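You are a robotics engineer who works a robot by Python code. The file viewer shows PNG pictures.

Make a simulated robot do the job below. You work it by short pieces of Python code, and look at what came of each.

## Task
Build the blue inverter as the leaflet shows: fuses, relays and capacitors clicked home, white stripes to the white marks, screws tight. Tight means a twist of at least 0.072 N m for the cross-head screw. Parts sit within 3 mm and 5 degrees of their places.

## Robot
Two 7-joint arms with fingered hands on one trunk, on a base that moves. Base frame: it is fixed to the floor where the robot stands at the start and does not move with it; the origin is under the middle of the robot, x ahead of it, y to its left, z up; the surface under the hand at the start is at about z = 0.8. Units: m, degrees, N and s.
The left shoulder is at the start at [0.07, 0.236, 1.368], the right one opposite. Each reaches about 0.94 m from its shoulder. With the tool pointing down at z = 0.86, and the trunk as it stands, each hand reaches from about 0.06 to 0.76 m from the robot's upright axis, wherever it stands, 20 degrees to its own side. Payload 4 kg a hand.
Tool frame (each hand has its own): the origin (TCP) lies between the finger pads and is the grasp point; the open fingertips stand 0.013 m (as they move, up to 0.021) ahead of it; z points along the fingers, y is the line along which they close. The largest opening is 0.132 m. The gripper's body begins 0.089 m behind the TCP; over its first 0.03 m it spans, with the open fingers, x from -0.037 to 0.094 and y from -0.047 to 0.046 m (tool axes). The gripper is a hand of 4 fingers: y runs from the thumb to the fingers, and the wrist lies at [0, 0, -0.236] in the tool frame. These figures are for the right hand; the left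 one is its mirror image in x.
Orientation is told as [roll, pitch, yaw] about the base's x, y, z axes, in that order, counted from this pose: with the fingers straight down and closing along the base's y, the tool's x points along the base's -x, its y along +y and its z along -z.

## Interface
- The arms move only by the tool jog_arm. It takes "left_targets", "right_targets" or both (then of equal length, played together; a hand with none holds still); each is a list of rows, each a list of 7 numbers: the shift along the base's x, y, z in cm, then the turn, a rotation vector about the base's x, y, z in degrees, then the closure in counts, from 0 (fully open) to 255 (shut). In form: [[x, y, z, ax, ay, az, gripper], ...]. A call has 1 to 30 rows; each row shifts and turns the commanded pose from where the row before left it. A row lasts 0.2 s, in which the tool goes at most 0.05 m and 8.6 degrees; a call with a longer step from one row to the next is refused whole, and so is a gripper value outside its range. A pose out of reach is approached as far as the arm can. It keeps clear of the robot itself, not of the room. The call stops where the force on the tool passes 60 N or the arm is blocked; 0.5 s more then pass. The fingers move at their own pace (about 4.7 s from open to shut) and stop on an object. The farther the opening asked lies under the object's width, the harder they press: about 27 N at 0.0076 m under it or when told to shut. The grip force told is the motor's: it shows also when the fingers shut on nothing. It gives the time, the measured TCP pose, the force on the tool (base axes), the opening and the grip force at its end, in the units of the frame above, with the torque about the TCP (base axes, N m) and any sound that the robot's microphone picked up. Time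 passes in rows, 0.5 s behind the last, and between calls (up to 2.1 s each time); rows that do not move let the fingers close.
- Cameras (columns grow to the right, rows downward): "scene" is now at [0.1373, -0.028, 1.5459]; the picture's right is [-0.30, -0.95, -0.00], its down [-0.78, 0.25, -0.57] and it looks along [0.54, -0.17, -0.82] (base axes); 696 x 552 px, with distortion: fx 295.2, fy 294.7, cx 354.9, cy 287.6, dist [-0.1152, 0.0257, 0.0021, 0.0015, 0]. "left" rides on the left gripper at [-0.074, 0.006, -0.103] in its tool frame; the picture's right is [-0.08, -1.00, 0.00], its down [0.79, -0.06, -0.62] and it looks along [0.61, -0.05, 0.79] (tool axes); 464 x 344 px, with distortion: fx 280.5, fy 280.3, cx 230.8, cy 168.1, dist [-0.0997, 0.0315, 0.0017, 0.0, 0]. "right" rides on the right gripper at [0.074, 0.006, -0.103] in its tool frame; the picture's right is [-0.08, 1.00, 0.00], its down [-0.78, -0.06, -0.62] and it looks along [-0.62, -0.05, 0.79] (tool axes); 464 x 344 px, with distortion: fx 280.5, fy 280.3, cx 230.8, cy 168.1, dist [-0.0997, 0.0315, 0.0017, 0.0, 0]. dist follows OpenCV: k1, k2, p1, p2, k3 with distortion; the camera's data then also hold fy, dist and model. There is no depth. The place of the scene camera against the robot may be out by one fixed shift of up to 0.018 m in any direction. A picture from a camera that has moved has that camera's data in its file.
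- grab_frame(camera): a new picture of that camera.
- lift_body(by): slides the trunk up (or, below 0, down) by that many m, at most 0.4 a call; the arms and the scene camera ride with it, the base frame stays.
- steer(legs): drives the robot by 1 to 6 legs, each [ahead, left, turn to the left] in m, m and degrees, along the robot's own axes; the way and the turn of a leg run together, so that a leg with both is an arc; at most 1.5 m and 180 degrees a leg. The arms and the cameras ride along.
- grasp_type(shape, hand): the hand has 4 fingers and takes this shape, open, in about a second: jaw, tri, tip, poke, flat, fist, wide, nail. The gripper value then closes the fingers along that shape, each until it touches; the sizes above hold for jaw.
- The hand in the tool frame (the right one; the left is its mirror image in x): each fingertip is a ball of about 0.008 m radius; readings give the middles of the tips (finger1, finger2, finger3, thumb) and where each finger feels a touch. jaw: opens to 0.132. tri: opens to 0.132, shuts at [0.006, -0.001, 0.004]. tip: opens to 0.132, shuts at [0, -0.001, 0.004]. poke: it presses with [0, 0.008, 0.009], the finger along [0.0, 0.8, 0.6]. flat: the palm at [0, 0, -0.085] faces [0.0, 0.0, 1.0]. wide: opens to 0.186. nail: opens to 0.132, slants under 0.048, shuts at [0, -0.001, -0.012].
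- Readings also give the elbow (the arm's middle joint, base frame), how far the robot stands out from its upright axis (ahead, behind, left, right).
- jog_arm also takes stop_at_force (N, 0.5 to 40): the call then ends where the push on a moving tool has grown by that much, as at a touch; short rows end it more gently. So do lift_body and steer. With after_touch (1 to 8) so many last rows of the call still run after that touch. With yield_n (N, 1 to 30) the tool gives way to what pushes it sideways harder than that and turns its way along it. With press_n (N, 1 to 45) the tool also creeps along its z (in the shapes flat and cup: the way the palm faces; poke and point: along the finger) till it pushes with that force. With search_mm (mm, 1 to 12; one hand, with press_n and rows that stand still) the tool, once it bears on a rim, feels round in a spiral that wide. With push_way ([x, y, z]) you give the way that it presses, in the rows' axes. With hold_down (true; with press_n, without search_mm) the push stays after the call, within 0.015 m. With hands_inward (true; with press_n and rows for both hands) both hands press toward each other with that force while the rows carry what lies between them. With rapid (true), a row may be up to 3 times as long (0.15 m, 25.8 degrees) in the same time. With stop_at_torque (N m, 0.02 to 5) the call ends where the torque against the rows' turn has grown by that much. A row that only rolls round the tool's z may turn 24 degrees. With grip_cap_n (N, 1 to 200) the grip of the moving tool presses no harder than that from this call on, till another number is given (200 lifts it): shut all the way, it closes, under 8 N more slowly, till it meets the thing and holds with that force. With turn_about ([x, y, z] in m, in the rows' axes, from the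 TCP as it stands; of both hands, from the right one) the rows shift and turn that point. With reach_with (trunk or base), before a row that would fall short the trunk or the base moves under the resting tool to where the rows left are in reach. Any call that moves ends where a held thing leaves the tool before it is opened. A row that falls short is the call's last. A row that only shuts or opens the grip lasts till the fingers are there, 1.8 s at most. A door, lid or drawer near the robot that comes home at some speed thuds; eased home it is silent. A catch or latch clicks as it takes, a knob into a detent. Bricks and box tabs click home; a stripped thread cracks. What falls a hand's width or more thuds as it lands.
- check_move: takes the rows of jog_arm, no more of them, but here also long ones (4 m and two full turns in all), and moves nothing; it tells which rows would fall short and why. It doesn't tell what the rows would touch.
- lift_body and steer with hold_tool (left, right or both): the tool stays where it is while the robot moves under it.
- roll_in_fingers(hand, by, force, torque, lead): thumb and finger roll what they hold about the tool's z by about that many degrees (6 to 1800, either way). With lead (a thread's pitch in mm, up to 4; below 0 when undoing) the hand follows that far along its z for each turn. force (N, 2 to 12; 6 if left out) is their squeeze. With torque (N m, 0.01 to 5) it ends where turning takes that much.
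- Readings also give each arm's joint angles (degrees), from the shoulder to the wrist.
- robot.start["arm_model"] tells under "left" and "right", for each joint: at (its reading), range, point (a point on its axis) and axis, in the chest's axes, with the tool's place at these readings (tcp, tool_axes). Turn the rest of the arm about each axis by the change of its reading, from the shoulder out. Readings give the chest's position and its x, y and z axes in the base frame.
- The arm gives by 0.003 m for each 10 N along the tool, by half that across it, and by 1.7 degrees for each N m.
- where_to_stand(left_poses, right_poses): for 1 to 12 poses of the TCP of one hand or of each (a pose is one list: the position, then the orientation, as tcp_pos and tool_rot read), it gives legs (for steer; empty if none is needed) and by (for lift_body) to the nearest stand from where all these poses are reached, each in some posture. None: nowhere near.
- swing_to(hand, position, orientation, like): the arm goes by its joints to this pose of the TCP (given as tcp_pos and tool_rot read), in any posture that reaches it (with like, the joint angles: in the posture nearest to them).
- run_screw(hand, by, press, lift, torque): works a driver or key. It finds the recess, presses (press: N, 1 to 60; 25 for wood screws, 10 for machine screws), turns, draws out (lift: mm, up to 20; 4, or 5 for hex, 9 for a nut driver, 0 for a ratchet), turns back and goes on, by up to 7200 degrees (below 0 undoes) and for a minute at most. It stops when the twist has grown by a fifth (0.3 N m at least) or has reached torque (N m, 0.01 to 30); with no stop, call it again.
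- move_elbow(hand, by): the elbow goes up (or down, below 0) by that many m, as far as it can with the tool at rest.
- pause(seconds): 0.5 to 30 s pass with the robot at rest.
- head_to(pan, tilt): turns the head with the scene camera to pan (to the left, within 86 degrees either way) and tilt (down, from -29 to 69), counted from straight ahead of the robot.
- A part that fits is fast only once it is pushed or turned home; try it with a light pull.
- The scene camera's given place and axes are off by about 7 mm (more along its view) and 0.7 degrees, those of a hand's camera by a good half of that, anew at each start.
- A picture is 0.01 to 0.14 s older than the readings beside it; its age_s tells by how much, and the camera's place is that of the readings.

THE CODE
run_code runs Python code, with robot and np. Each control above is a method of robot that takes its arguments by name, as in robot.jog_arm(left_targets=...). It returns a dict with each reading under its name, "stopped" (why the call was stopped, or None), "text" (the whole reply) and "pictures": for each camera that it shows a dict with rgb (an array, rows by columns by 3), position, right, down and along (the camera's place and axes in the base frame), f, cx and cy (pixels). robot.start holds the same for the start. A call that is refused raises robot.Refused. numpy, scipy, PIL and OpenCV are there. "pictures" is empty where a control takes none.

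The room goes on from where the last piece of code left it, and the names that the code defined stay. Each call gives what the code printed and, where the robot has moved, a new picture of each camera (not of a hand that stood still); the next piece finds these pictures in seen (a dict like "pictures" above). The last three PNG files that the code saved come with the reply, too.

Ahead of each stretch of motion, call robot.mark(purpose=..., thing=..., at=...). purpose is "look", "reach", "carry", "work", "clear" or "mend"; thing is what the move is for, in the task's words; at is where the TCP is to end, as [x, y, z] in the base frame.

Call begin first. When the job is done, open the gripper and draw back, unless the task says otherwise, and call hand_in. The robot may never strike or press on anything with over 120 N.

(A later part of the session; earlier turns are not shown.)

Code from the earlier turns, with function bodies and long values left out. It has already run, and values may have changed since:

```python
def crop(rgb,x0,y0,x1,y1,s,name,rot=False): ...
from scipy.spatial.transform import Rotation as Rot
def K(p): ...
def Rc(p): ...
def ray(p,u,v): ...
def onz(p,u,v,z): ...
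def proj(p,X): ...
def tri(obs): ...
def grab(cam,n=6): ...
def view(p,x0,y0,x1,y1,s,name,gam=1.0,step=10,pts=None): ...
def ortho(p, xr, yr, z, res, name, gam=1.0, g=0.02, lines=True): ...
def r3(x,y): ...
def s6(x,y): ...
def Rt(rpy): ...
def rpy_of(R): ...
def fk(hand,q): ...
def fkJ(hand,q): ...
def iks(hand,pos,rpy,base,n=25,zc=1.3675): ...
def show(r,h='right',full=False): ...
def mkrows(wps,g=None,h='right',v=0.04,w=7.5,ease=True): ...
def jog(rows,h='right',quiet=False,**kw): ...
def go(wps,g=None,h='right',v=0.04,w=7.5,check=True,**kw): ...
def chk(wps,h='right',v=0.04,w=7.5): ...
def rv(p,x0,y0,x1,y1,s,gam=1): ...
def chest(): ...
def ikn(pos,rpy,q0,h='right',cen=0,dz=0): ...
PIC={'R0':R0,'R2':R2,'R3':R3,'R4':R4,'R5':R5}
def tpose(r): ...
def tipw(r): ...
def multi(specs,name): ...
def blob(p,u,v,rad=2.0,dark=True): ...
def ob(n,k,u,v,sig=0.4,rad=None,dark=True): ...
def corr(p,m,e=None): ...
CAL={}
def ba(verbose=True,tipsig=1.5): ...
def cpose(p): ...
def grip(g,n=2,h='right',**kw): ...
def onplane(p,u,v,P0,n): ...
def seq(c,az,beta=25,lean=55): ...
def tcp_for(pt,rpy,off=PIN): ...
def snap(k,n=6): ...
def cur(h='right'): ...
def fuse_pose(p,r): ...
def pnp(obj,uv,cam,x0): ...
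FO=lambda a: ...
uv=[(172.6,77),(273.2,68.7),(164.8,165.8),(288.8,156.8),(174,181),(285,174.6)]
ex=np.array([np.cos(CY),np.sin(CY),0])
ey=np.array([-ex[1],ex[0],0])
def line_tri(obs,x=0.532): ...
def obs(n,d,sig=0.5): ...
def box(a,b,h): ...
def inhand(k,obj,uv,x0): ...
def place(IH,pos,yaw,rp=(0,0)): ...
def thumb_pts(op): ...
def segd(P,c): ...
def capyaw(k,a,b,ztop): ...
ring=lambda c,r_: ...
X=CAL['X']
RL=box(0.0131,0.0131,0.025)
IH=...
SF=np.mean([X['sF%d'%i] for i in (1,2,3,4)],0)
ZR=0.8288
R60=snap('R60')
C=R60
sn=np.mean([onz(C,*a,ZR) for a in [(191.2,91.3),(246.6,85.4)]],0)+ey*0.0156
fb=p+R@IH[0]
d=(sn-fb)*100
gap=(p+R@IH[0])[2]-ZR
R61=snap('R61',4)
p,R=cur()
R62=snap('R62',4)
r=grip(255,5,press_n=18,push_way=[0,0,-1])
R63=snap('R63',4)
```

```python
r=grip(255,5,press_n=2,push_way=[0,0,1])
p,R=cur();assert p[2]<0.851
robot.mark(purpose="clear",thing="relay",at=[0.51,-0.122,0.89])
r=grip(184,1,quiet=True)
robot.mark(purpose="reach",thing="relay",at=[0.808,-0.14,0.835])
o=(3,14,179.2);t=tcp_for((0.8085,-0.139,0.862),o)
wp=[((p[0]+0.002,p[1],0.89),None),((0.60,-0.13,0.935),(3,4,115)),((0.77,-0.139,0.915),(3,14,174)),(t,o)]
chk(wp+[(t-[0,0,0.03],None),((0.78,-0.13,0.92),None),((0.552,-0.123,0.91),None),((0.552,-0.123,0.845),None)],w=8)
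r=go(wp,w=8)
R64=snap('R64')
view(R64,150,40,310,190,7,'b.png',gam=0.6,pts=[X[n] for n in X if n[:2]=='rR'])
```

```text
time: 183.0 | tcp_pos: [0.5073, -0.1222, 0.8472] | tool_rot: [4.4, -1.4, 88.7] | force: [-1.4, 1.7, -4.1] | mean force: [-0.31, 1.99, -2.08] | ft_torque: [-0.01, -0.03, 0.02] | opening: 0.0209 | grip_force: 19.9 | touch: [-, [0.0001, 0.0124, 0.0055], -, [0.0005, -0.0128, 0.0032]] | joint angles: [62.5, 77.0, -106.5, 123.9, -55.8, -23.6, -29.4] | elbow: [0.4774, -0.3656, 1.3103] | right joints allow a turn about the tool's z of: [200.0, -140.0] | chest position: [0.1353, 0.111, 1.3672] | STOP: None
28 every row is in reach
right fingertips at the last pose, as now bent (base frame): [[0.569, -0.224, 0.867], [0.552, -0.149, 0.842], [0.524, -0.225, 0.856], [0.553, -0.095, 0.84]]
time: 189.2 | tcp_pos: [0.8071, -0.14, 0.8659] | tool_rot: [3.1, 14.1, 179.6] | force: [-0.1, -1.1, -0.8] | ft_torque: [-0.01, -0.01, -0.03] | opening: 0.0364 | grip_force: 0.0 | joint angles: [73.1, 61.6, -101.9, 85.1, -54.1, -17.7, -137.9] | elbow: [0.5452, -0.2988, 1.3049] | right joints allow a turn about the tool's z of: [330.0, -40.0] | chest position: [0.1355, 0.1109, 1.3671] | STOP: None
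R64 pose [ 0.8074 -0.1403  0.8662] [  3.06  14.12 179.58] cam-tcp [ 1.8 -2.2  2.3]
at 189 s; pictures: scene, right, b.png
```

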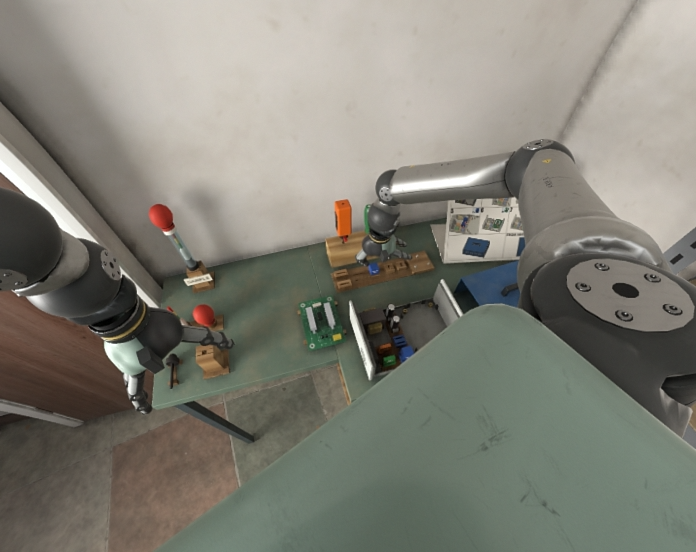

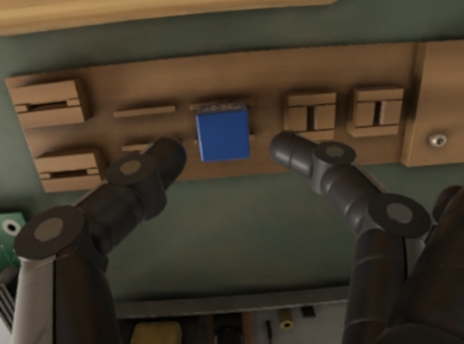

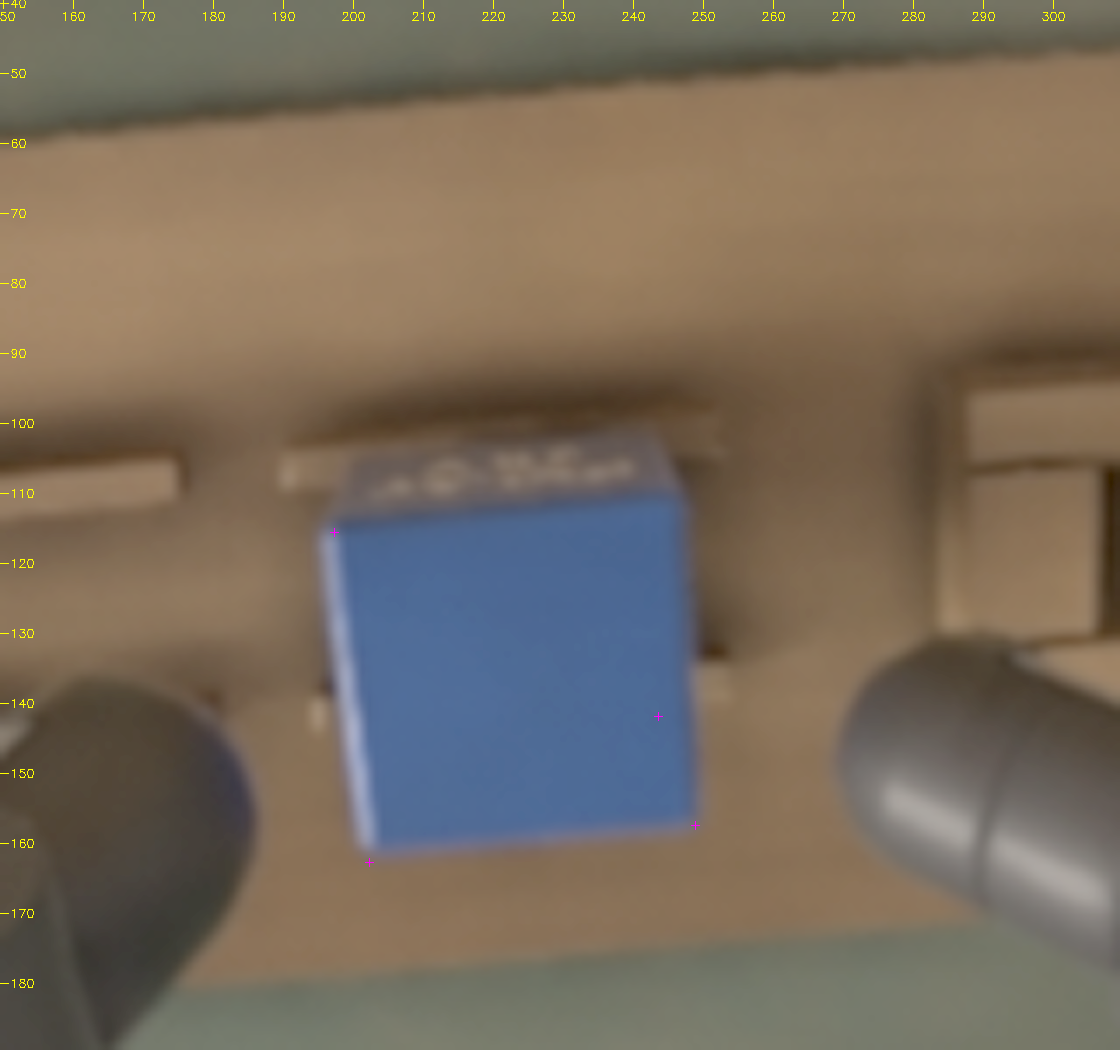

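```python
Q=np.array([onz(R64,*a,0.840) for a in [(194.8,114.2),(247.8,109.8),(200.7,161.7),(249.4,157.2)]]);cq=Q.mean(0);print(Q,cq)
t=tcp_for((cq[0],cq[1],0.832),o)
r=go([(t+[0,0,0.02],o),(t,o)],v=0.012)
R65=snap('R65',4)
r=grip(255,2,grip_cap_n=5);print(r['right_fingertips'])
robot.mark(purpose="carry",thing="relay",at=[0.552,-0.123,0.85])
r=jog([[0,0,0.4,0,0,0,255],[0,0,0.7,0,0,0,255],[-0.1,0,1.0,0,0,0,255],[-0.3,0,1.3,0,0,0,255]])
R66=snap('R66',6)
multi([(R65,180,95,275,200,7,0.6),(R66,180,95,275,200,7,0.6)],'a.png')
```

```text
[[ 0.8221 -0.1264  0.84  ]
 [ 0.8216 -0.1528  0.84  ]
 [ 0.7965 -0.1259  0.84  ]
 [ 0.7962 -0.1519  0.84  ]] [ 0.8091 -0.1393  0.84  ]
time: 190.5 | tcp_pos: [0.8071, -0.1399, 0.8372] | tool_rot: [3.0, 13.6, 179.0] | force: [-0.1, -0.6, 0.5] | ft_torque: [0.04, 0.01, -0.02] | opening: 0.0364 | grip_force: 0.0 | joint angles: [71.4, 58.7, -104.7, 80.8, -49.9, -16.2, -138.0] | elbow: [0.5515, -0.2832, 1.298] | right joints allow a turn about the tool's z of: [360.0, -40.0] | chest position: [0.1365, 0.1109, 1.3687] | STOP: None
R65 pose [ 0.8077 -0.1399  0.8371] [  2.89  13.63 179.  ] cam-tcp [ 4.1  0.1 -0.6]
time: 192.0 | tcp_pos: [0.8073, -0.1401, 0.8373] | tool_rot: [3.0, 13.6, 179.0] | force: [-0.6, -0.1, -0.6] | mean force: [-0.09, -0.01, 0.27] | ft_torque: [-0.01, -0.01, 0.02] | opening: 0.0224 | grip_force: 4.7 | touch: [-, [0.0, 0.0134, 0.0041], -, [-0.0004, -0.0133, 0.0041]] | joint angles: [71.4, 58.7, -104.7, 80.8, -49.9, -16.2, -138.0] | elbow: [0.5515, -0.2832, 1.298] | right joints allow a turn about the tool's z of: [360.0, -40.0] | chest position: [0.1365, 0.1109, 1.3687] | STOP: None
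[[0.0228, 0.0918, -0.0025], [-0.0002, 0.0191, 0.0048], [-0.0224, 0.0925, -0.0035], [-0.0002, -0.02, 0.0038]]
time: 193.3 | tcp_pos: [0.8044, -0.14, 0.8698] | tool_rot: [2.8, 13.6, 178.8] | force: [-0.2, -0.6, -0.6] | ft_torque: [-0.03, 0.01, 0.01] | opening: 0.0224 | grip_force: 5.0 | touch: [-, [0.0, 0.0133, 0.0046], -, [0.0001, -0.0131, 0.0035]] | joint angles: [74.6, 61.7, -103.3, 85.8, -54.5, -17.0, -136.4] | elbow: [0.5491, -0.296, 1.3097] | right joints allow a turn about the tool's z of: [330.0, -40.0] | chest position: [0.1362, 0.1108, 1.3686] | STOP: None
R66 pose [ 0.8046 -0.14    0.8698] [  2.79  13.65 178.84] cam-tcp [ 1.  -0.2  0.1]
at 193 s; pictures: scene, right, a.png
```

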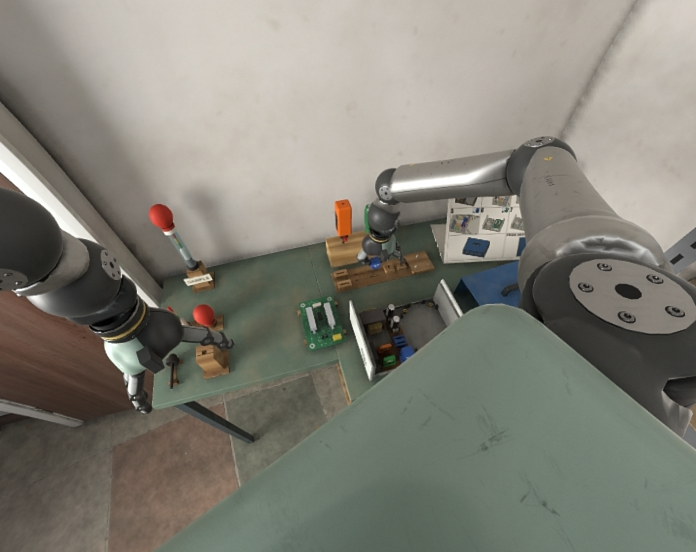

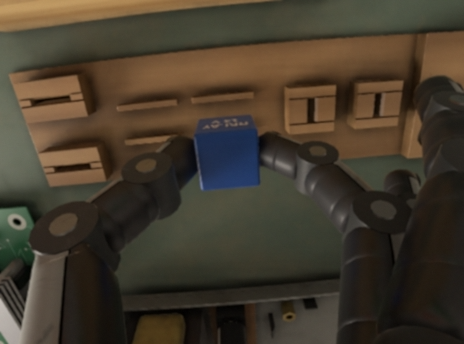

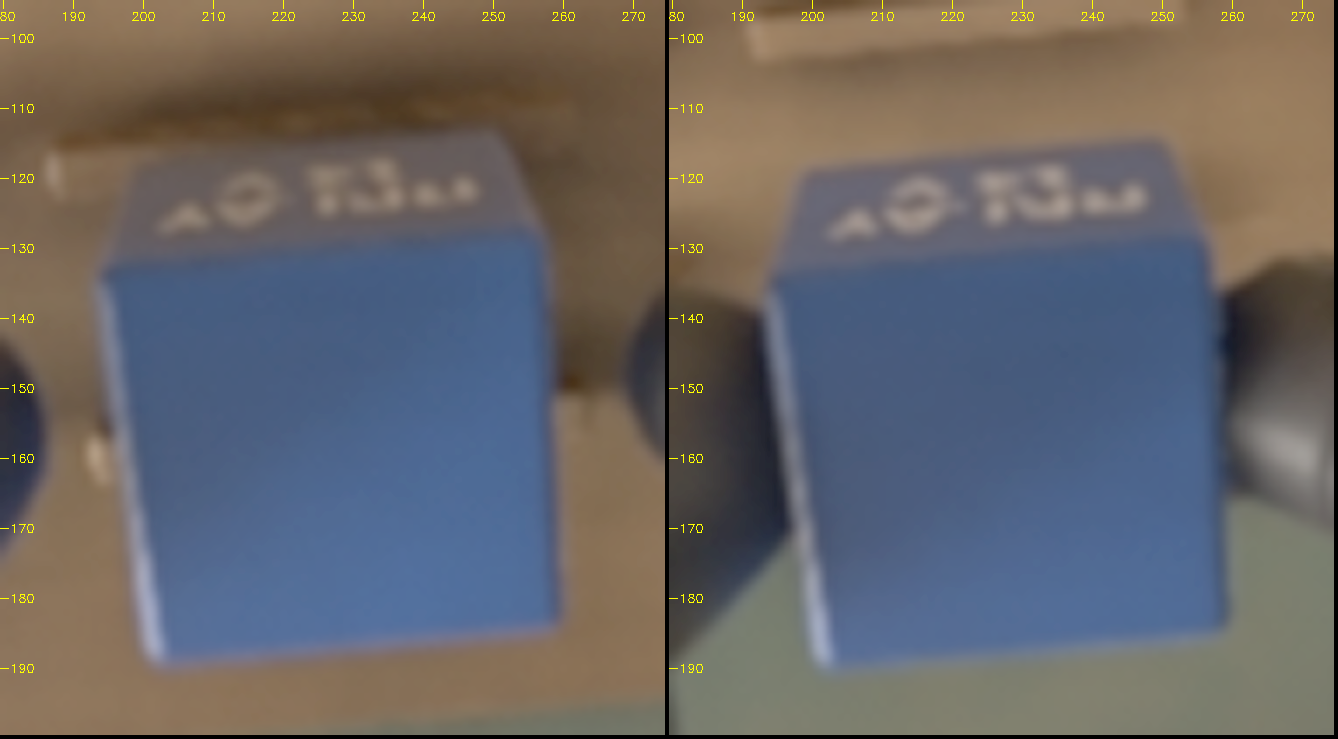

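```python
inhand('R65',RL,[(192.8,133),(257.5,126.7),(200.5,190.2),(260.2,184.6),(199,117.5),(250.7,112.6)],[0.809,-0.139,0.815,0,0,90])
IH=inhand('R66',RL,[(193,134),(257.2,127.5),(200.6,190.9),(259.6,185.2),(198.3,118.6),(250.5,113.6)],[0.805,-0.139,0.85,0,0,90])
t,R=place(IH,SF+[0,0,0.02],90-1.65);print(t,rpy_of(R))
wp=[((0.785,-0.137,0.915),None),((0.72,-0.13,0.925),R),((0.58,t[1],0.925),R),(t+[0,0,0.035],R),(t,R)]
r=go(wp,v=0.028)
R67=snap('R67');S67=snap('S67')
multi([(R67,170,60,280,200,8,0.55,[X['sF%d'%i] for i in (1,2,3,4)]),(S67,370,305,425,365,9,0.6)],'a.png')
```

```text
R65 obj [ 0.808  -0.1406  0.8146] [-0.3  0.6 89. ] rms 0.49 in tool [-0.0051 -0.0004  0.022 ]
R66 obj [ 0.8042 -0.1404  0.8469] [-0.1  0.1 88.7] rms 0.38 in tool [-0.0057 -0.0007  0.0222]
[ 0.5527 -0.1228  0.8721] [  2.7232  13.5186 178.4369]
time: 196.3 | tcp_pos: [0.5513, -0.1229, 0.8728] | tool_rot: [2.9, 13.7, 178.5] | force: [-0.8, -0.1, 0.1] | ft_torque: [-0.04, -0.06, -0.01] | opening: 0.0225 | grip_force: 5.1 | touch: [-, [0.0006, 0.0131, 0.0049], -, [0.0001, -0.0122, 0.0038]] | joint angles: [66.7, 77.2, -111.1, 131.2, -53.4, -45.3, -114.8] | elbow: [0.4793, -0.368, 1.314] | right joints allow a turn about the tool's z of: [290.0, -50.0] | chest position: [0.1354, 0.1093, 1.3683] | STOP: None
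R67 pose [ 0.5516 -0.1229  0.8726] [  2.92  13.75 178.43] cam-tcp [ 1.7  0.1 -1.1]
at 196 s; pictures: scene, right, a.png
```

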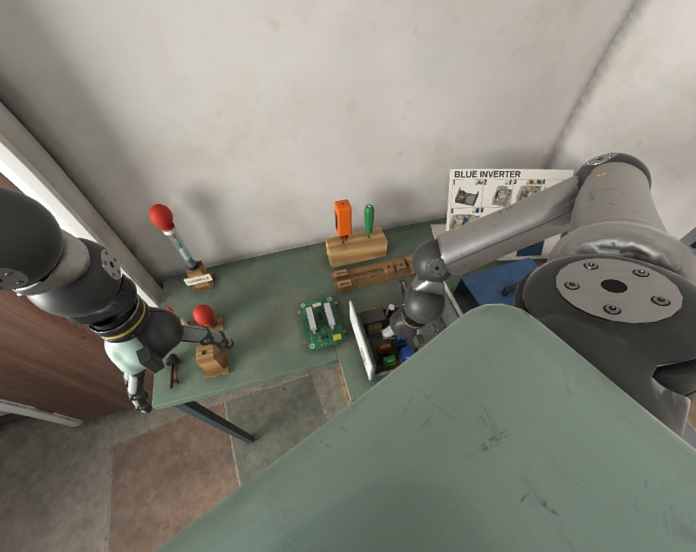

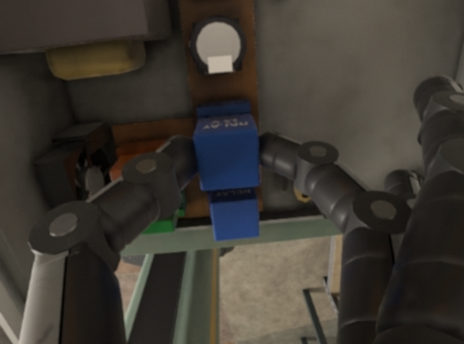

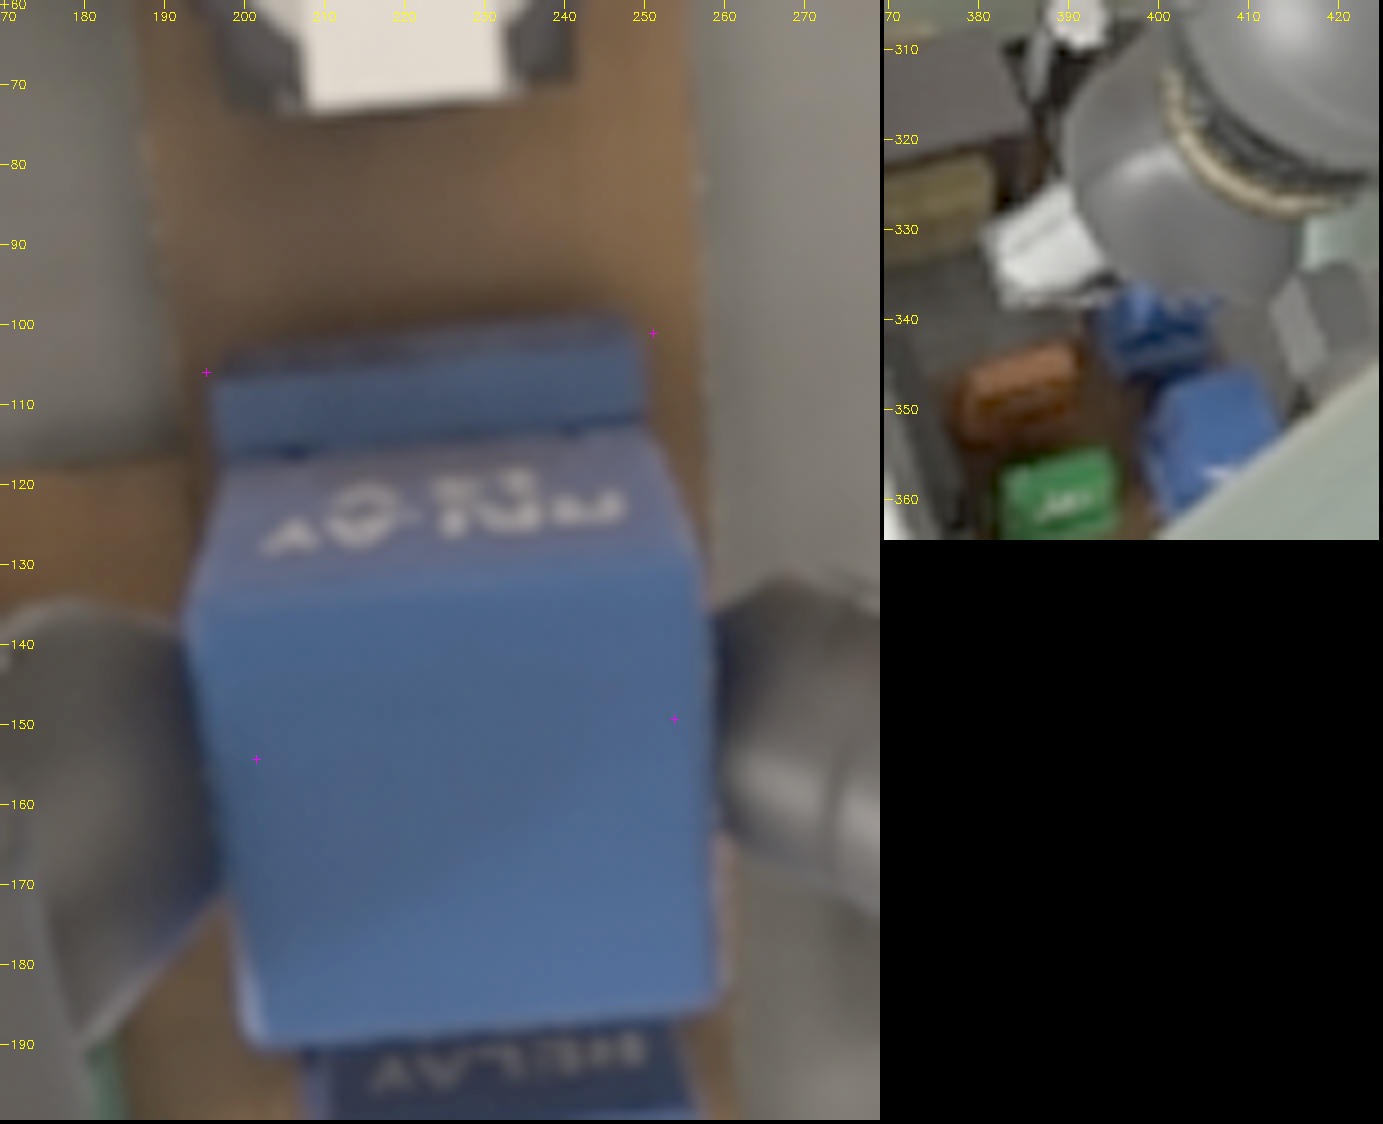

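```python
print(IH,SF,ZR,ex,ey)
print(cur())
```

```text
(array([-0.0057, -0.0007,  0.0222]), array([[ 0.0015, -0.9723,  0.2338],
       [-0.9989,  0.0096,  0.0462],
       [-0.0472, -0.2336, -0.9712]])) [ 0.5523 -0.1231  0.8291] 0.8288 [ 0.9996 -0.0288  0.    ] [0.0288 0.9996 0.    ]
(array([ 0.5516, -0.1229,  0.8726]), array([[ 0.971 , -0.0394,  0.2358],
       [-0.0266, -0.998 , -0.0574],
       [ 0.2376,  0.0494, -0.9701]]))
at 196 s; pictures: none, as the robot has not moved
```

```python
c=CAL['R67']
a=onz(c,195.5,107,ZR);b=onz(c,250.2,101.5,ZR)
S=(a+b)/2-0.01435*ex
p,R=cpose(PIC['R67'])
bot=p+R@IH[0]
print(a,b,np.linalg.norm(a-b),S,bot,(S-bot)*1000, Rot.from_matrix(R@IH[1]).as_euler('xyz',degrees=True))
view(c,140,40,320,220,6,'a.png',gam=0.7)
```

```text
[ 0.5666 -0.1081  0.8288] [ 0.566  -0.1386  0.8288] 0.03048434710334883 [ 0.5519 -0.1229  0.8288] [ 0.5513 -0.1233  0.8497] [  0.6725   0.3218 -20.8862] [-0.2278  0.1885 88.3006]
at 196 s; pictures: a.png
```

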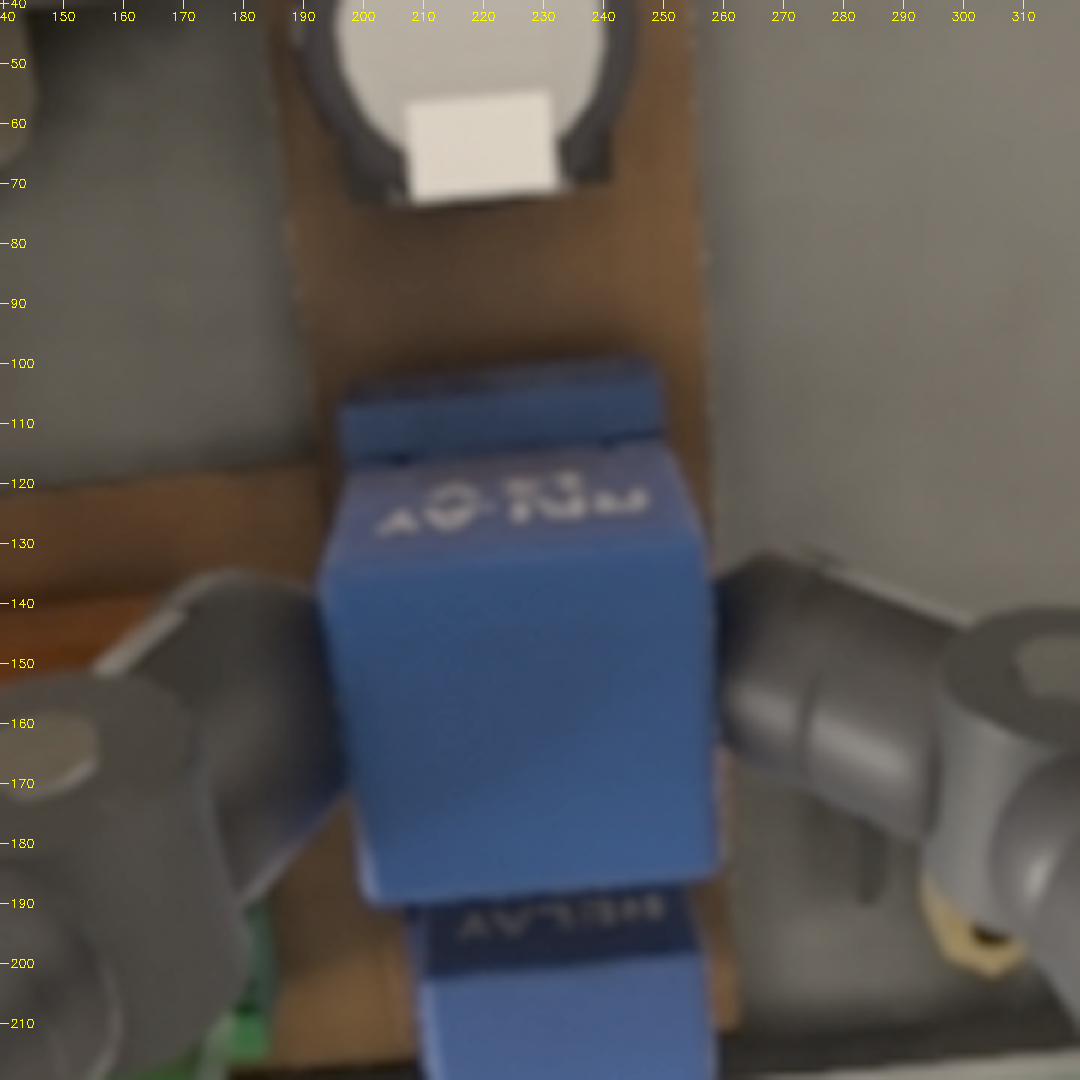

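```python
d=(S-bot)*100
rows=[[d[0]/2,d[1]/2,-0.3,0,0,0,255]]*2+[[0,0,-0.2,0,0,0,255]]*7
r=jog(rows,stop_at_force=3)
c=snap('R68');p,R=cpose(PIC['R68']);print((p+R@IH[0]-S)*1000)
view(c,140,40,320,220,5,'a.png',gam=0.7)
```

```text
time: 198.5 | tcp_pos: [0.5541, -0.1224, 0.8579] | tool_rot: [2.9, 13.7, 178.4] | force: [0.4, 0.7, -0.6] | ft_torque: [0.01, 0.01, 0.0] | opening: 0.0228 | grip_force: 4.5 | touch: [-, [0.0, 0.0131, 0.0052], -, [0.0006, -0.0133, 0.0045]] | joint angles: [64.8, 76.0, -111.6, 128.9, -49.9, -45.7, -117.3] | elbow: [0.4778, -0.3631, 1.3085] | right joints allow a turn about the tool's z of: [290.0, -50.0] | chest position: [0.1353, 0.1094, 1.3682] | stopped in row 9 (right hand): the force on the tool changed by as much as was asked; the commanded pose now lies on the row's line, as far along as the tool got | STOP: stopped in row 9 (right hand): the force on the tool changed by as much as was asked; the commanded pose now lies on the row's line, as far along as the tool got
R68 pose [ 0.5541 -0.1223  0.8578] [  2.91  13.69 178.44] cam-tcp [ 0.   0.8 -0.5]
[1.849  0.2758 6.0744]
at 198 s; pictures: scene, right, a.png
```

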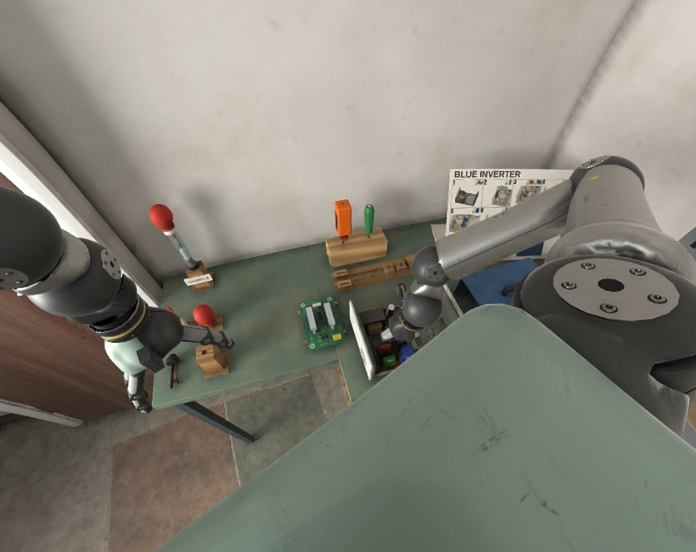

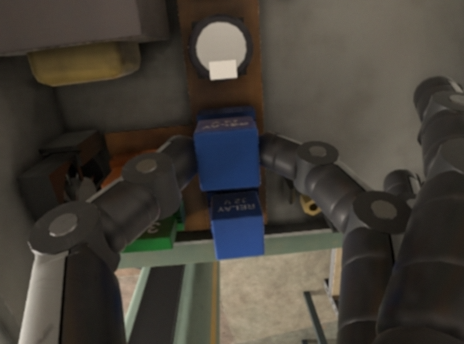

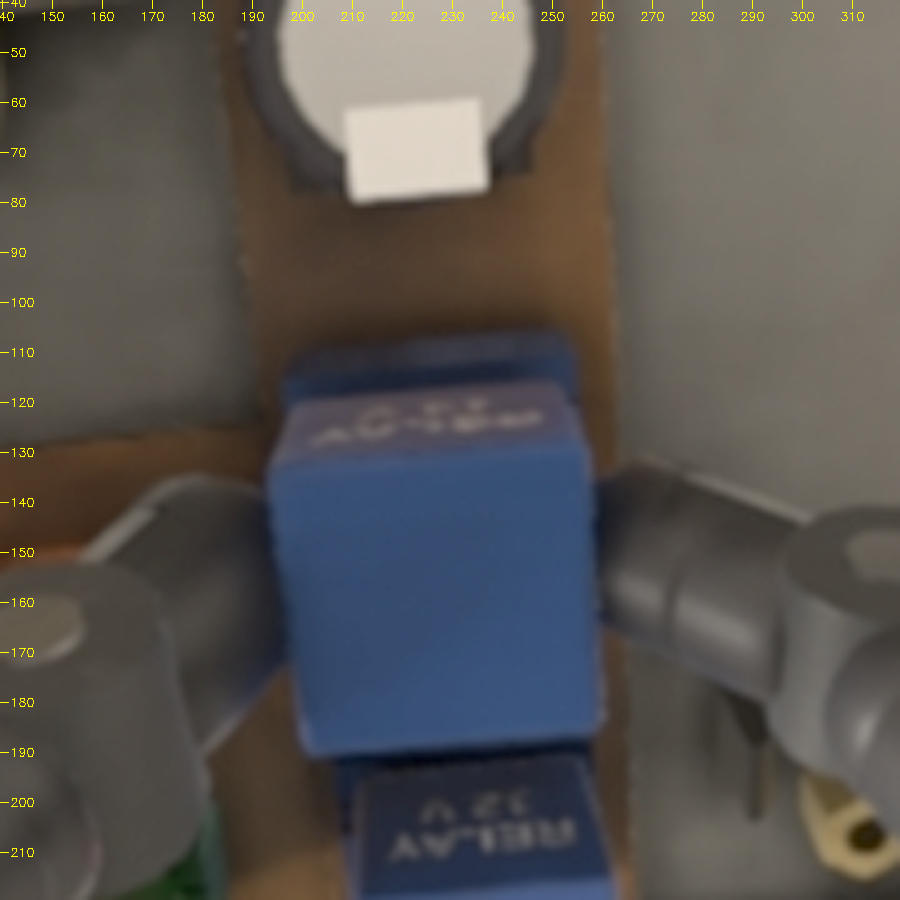

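```python
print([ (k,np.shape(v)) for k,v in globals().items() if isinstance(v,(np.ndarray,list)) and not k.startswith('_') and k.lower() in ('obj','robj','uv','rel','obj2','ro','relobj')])
try: print(obj,uv)
except Exception as e: print(e)
multi([(CAL['R67'],180,90,275,205,7,0.6),(CAL['R68'],180,90,275,205,7,0.6)],'a.png')
a=onz(c,195.5,113.5,ZR);b=onz(c,255.2,108.5,ZR);print(a,b,(a+b)/2-0.01435*ex)
```

```text
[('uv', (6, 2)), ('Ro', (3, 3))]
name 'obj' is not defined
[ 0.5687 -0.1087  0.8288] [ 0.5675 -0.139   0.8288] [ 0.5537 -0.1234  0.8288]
at 198 s; pictures: a.png
```

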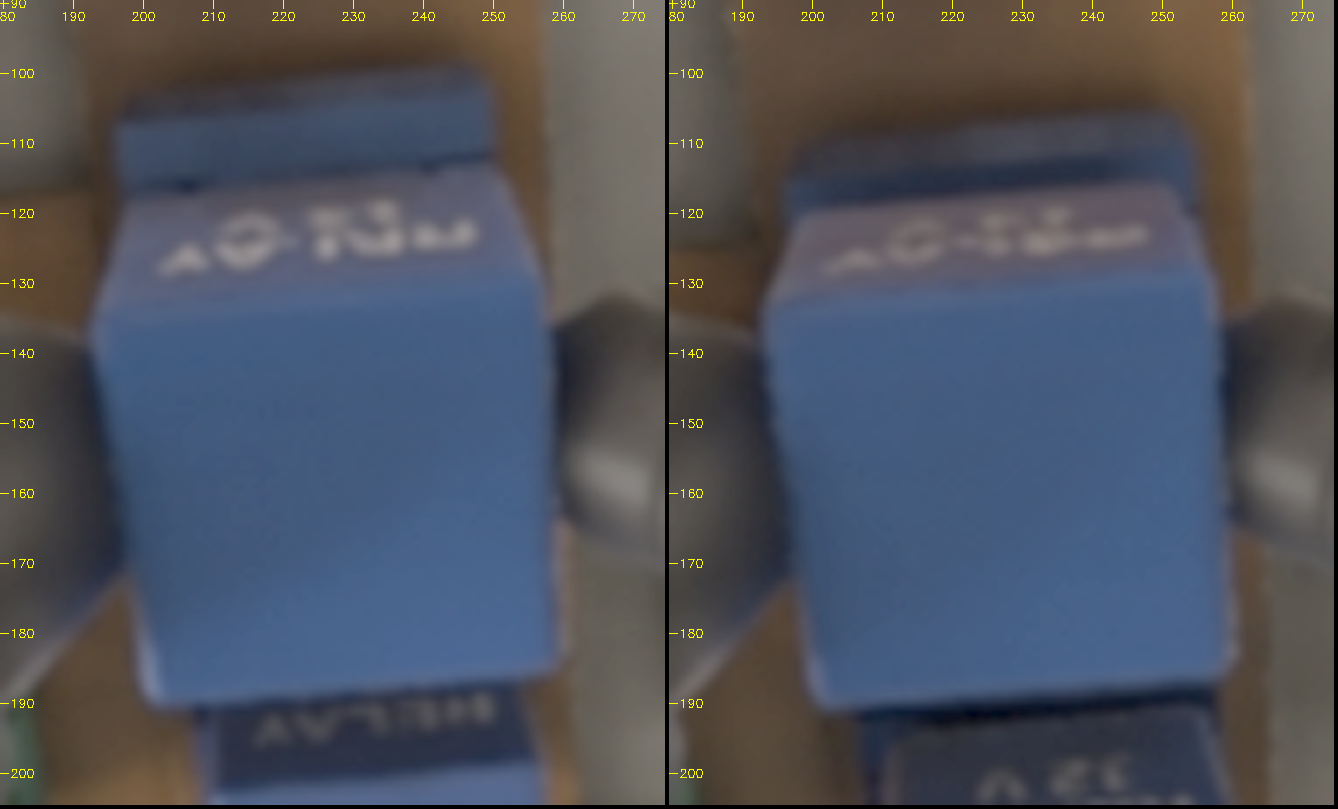

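```python
for k,v in list(globals().items()):
    try:
        if isinstance(v,(np.ndarray,list)) and np.shape(v)==(6,3): print(k,np.array(v))
    except Exception: pass
print(uv)
# capacitor top & stripe as reference for hand motion
for k,(u,v) in {'R67':(219.5,55.5),'R68':(222,60.5)}.items(): print(k,onz(CAL[k],u,v,0.865))
for k,(u,v) in {'R67':(191,117.5),'R68':(191,124.5)}.items(): print(k,onz(CAL[k],u,v,0.818))
print(PIC['R67']['dd'],PIC['R68']['dd'])
```

```text
FU [[ 0.0044 -0.0146  0.0216]
 [-0.0044 -0.0146  0.0216]
 [ 0.0044  0.0146  0.0216]
 [-0.0044  0.0146  0.0216]
 [ 0.0044 -0.0146  0.    ]
 [-0.0044 -0.0146  0.    ]]
RL [[ 0.0131 -0.0131  0.025 ]
 [-0.0131 -0.0131  0.025 ]
 [ 0.0131  0.0131  0.025 ]
 [-0.0131  0.0131  0.025 ]
 [ 0.0131 -0.0131  0.    ]
 [-0.0131 -0.0131  0.    ]]
[(172.6, 77), (273.2, 68.7), (164.8, 165.8), (288.8, 156.8), (174, 181), (285, 174.6)]
R67 [ 0.5929 -0.125   0.865 ]
R68 [ 0.5941 -0.1252  0.865 ]
R67 [ 0.5586 -0.1032  0.818 ]
R68 [ 0.5606 -0.1039  0.818 ]
[ 1.72    0.1479 -1.105 ] [ 0.002   0.7811 -0.5186]
at 198 s; pictures: none, as the robot has not moved
```

```python
uv67=[(192.8,135.6),(257.3,129.6),(201.2,191),(258.9,185.8),(198.4,117.5),(251,113.3)]
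uv68=[(192.8,133),(257.7,127.5),(200.8,191.3),(259.5,186.5),(199,119.8),(251.3,115.7)]
I67=inhand('R67',RL,uv67,[0.552,-0.123,0.85,0,0,88])
I68=inhand('R68',RL,uv68,[0.552,-0.123,0.835,0,0,88])
print(proj(CAL['R68'],RL@(cpose(PIC['R68'])[1]@IH[1]).T+cpose(PIC['R68'])[0]+cpose(PIC['R68'])[1]@IH[0]))
```

```text
R67 obj [ 0.5517 -0.1234  0.8492] [-2.8  0.7 88.1] rms 0.35 in tool [-0.0055 -0.0006  0.0227]
R68 obj [ 0.553  -0.1228  0.8355] [ 2.1  0.7 87.8] rms 0.36 in tool [-0.0063 -0.0005  0.0214]
[[192.7267 133.7842]
 [257.1133 127.9269]
 [200.9109 190.4041]
 [259.878  185.1245]
 [197.5336 118.7275]
 [251.0463 113.8452]]
at 198 s; pictures: none, as the robot has not moved
```

```python
robot.mark(purpose='work',thing='relay',at=[0.553,-0.1227,0.851])
r=grip(255,4,press_n=9,push_way=[0,0,-1],grip_cap_n=12)
c=snap('R69');view(c,140,40,320,220,5,'a.png',gam=0.7)
```

```text
time: 199.6 | tcp_pos: [0.5529, -0.122, 0.8543] | tool_rot: [2.8, 13.7, 178.4] | force: [-0.2, -1.1, 4.6] | mean force: [-0.01, -0.11, 4.14] | ft_torque: [0.0, -0.01, 0.01] | opening: 0.022 | grip_force: 12.1 | touch: [-, [-0.0001, 0.0137, 0.0049], -, [0.0002, -0.0116, 0.0027]] | joint angles: [64.4, 75.8, -111.7, 128.4, -49.0, -45.9, -117.8] | elbow: [0.4821, -0.363, 1.3069] | right joints allow a turn about the tool's z of: [290.0, -50.0] | chest position: [0.1337, 0.1109, 1.3686] | STOP: None
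R69 pose [ 0.5529 -0.1221  0.8544] [  2.77  13.73 178.34] cam-tcp [-0.1 -0.6  0.7]
at 200 s; pictures: scene, right, a.png
```

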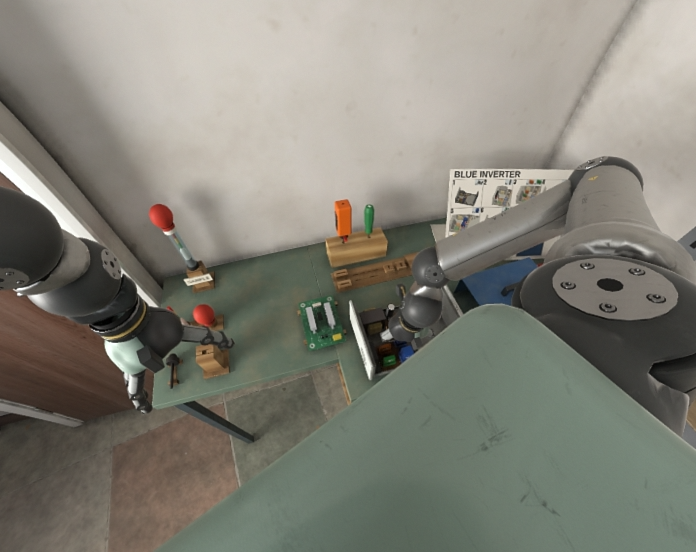

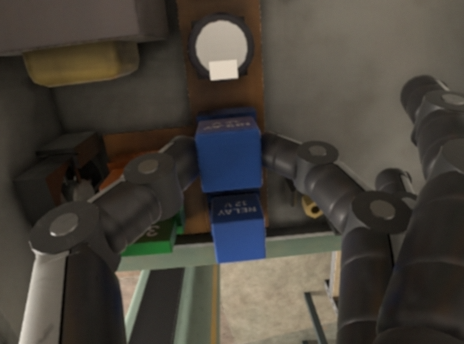

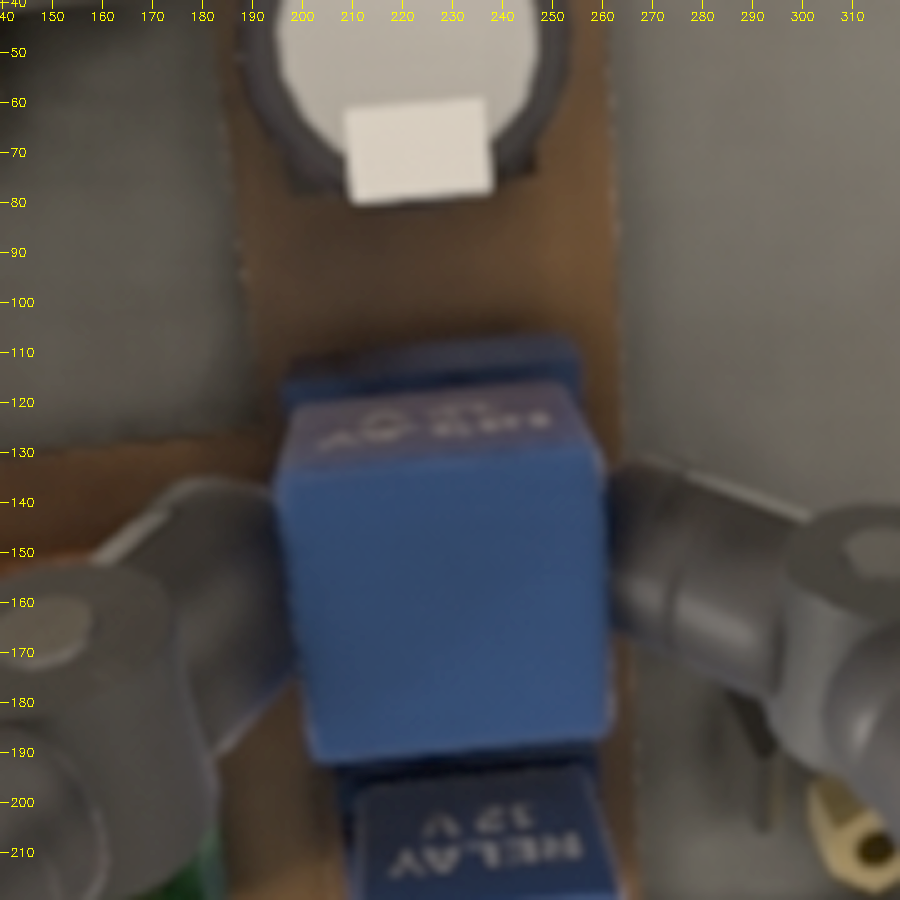

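```python
r=grip(255,13,press_n=18,push_way=[0,0,-1],grip_cap_n=20)
c=snap('R70');view(c,140,40,320,220,5,'a.png',gam=0.7)
```

```text
time: 202.5 | tcp_pos: [0.5514, -0.1206, 0.8472] | tool_rot: [2.8, 14.1, 178.5] | force: [-1.8, -1.2, 17.1] | mean force: [-1.19, -0.84, 13.65] | ft_torque: [-0.06, -0.02, -0.02] | opening: 0.0228 | grip_force: 20.2 | touch: [-, [0.0003, 0.0137, 0.0036], -, [-0.0001, -0.012, 0.0019]] | joint angles: [63.2, 75.1, -112.0, 127.3, -46.8, -46.5, -119.3] | elbow: [0.482, -0.3626, 1.3069] | right joints allow a turn about the tool's z of: [290.0, -50.0] | chest position: [0.133, 0.1119, 1.3678] | heard: snap | STOP: None
R70 pose [ 0.5518 -0.1207  0.8473] [  2.78  14.1  178.46] cam-tcp [ 2.8 -0.6  0.5]
at 203 s; pictures: scene, right, a.png
```

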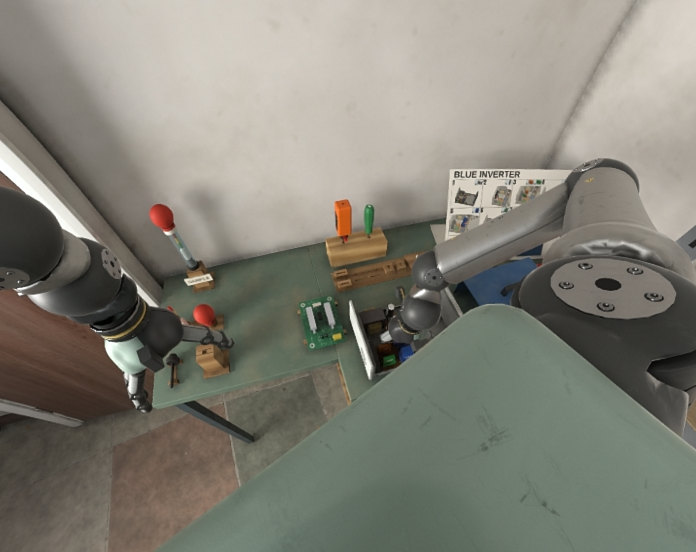

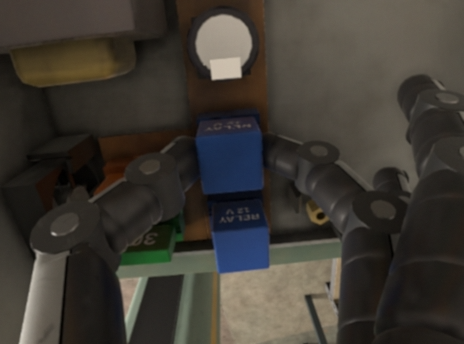

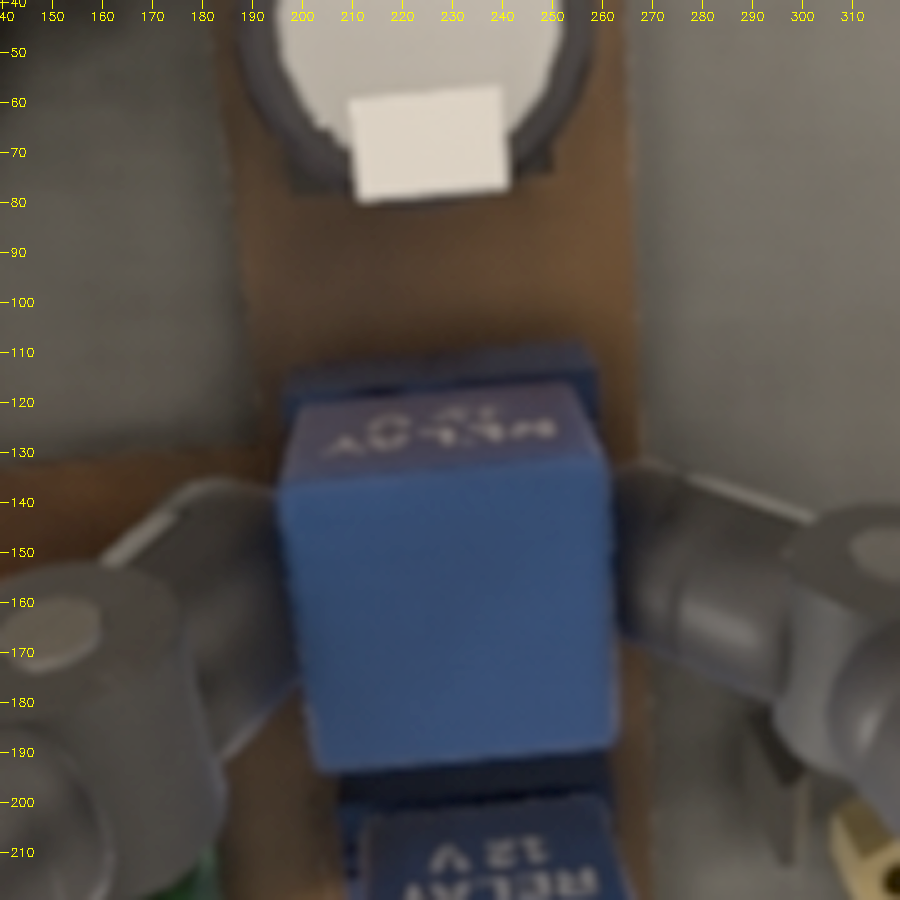

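```python
r=grip(255,5,press_n=2,push_way=[0,0,1])
c=snap('R71');view(c,140,40,320,220,5,'a.png',gam=0.7)
```

```text
time: 203.8 | tcp_pos: [0.5525, -0.1222, 0.8502] | tool_rot: [2.7, 13.7, 178.4] | force: [-2.4, 0.3, -4.9] | mean force: [-1.49, 0.28, -3.14] | ft_torque: [-0.05, 0.01, -0.02] | opening: 0.0211 | grip_force: 19.4 | touch: [-, [0.0003, 0.0132, 0.0045], -, [0.0, -0.0125, 0.0027]] | joint angles: [63.3, 75.3, -111.6, 127.8, -47.8, -46.2, -118.6] | elbow: [0.4851, -0.3609, 1.3034] | right joints allow a turn about the tool's z of: [290.0, -50.0] | chest position: [0.1337, 0.1119, 1.3679] | STOP: None
R71 pose [ 0.5527 -0.1223  0.8501] [  2.71  13.7  178.44] cam-tcp [ 1.4 -1.  -0.4]
at 204 s; pictures: scene, a.png
```

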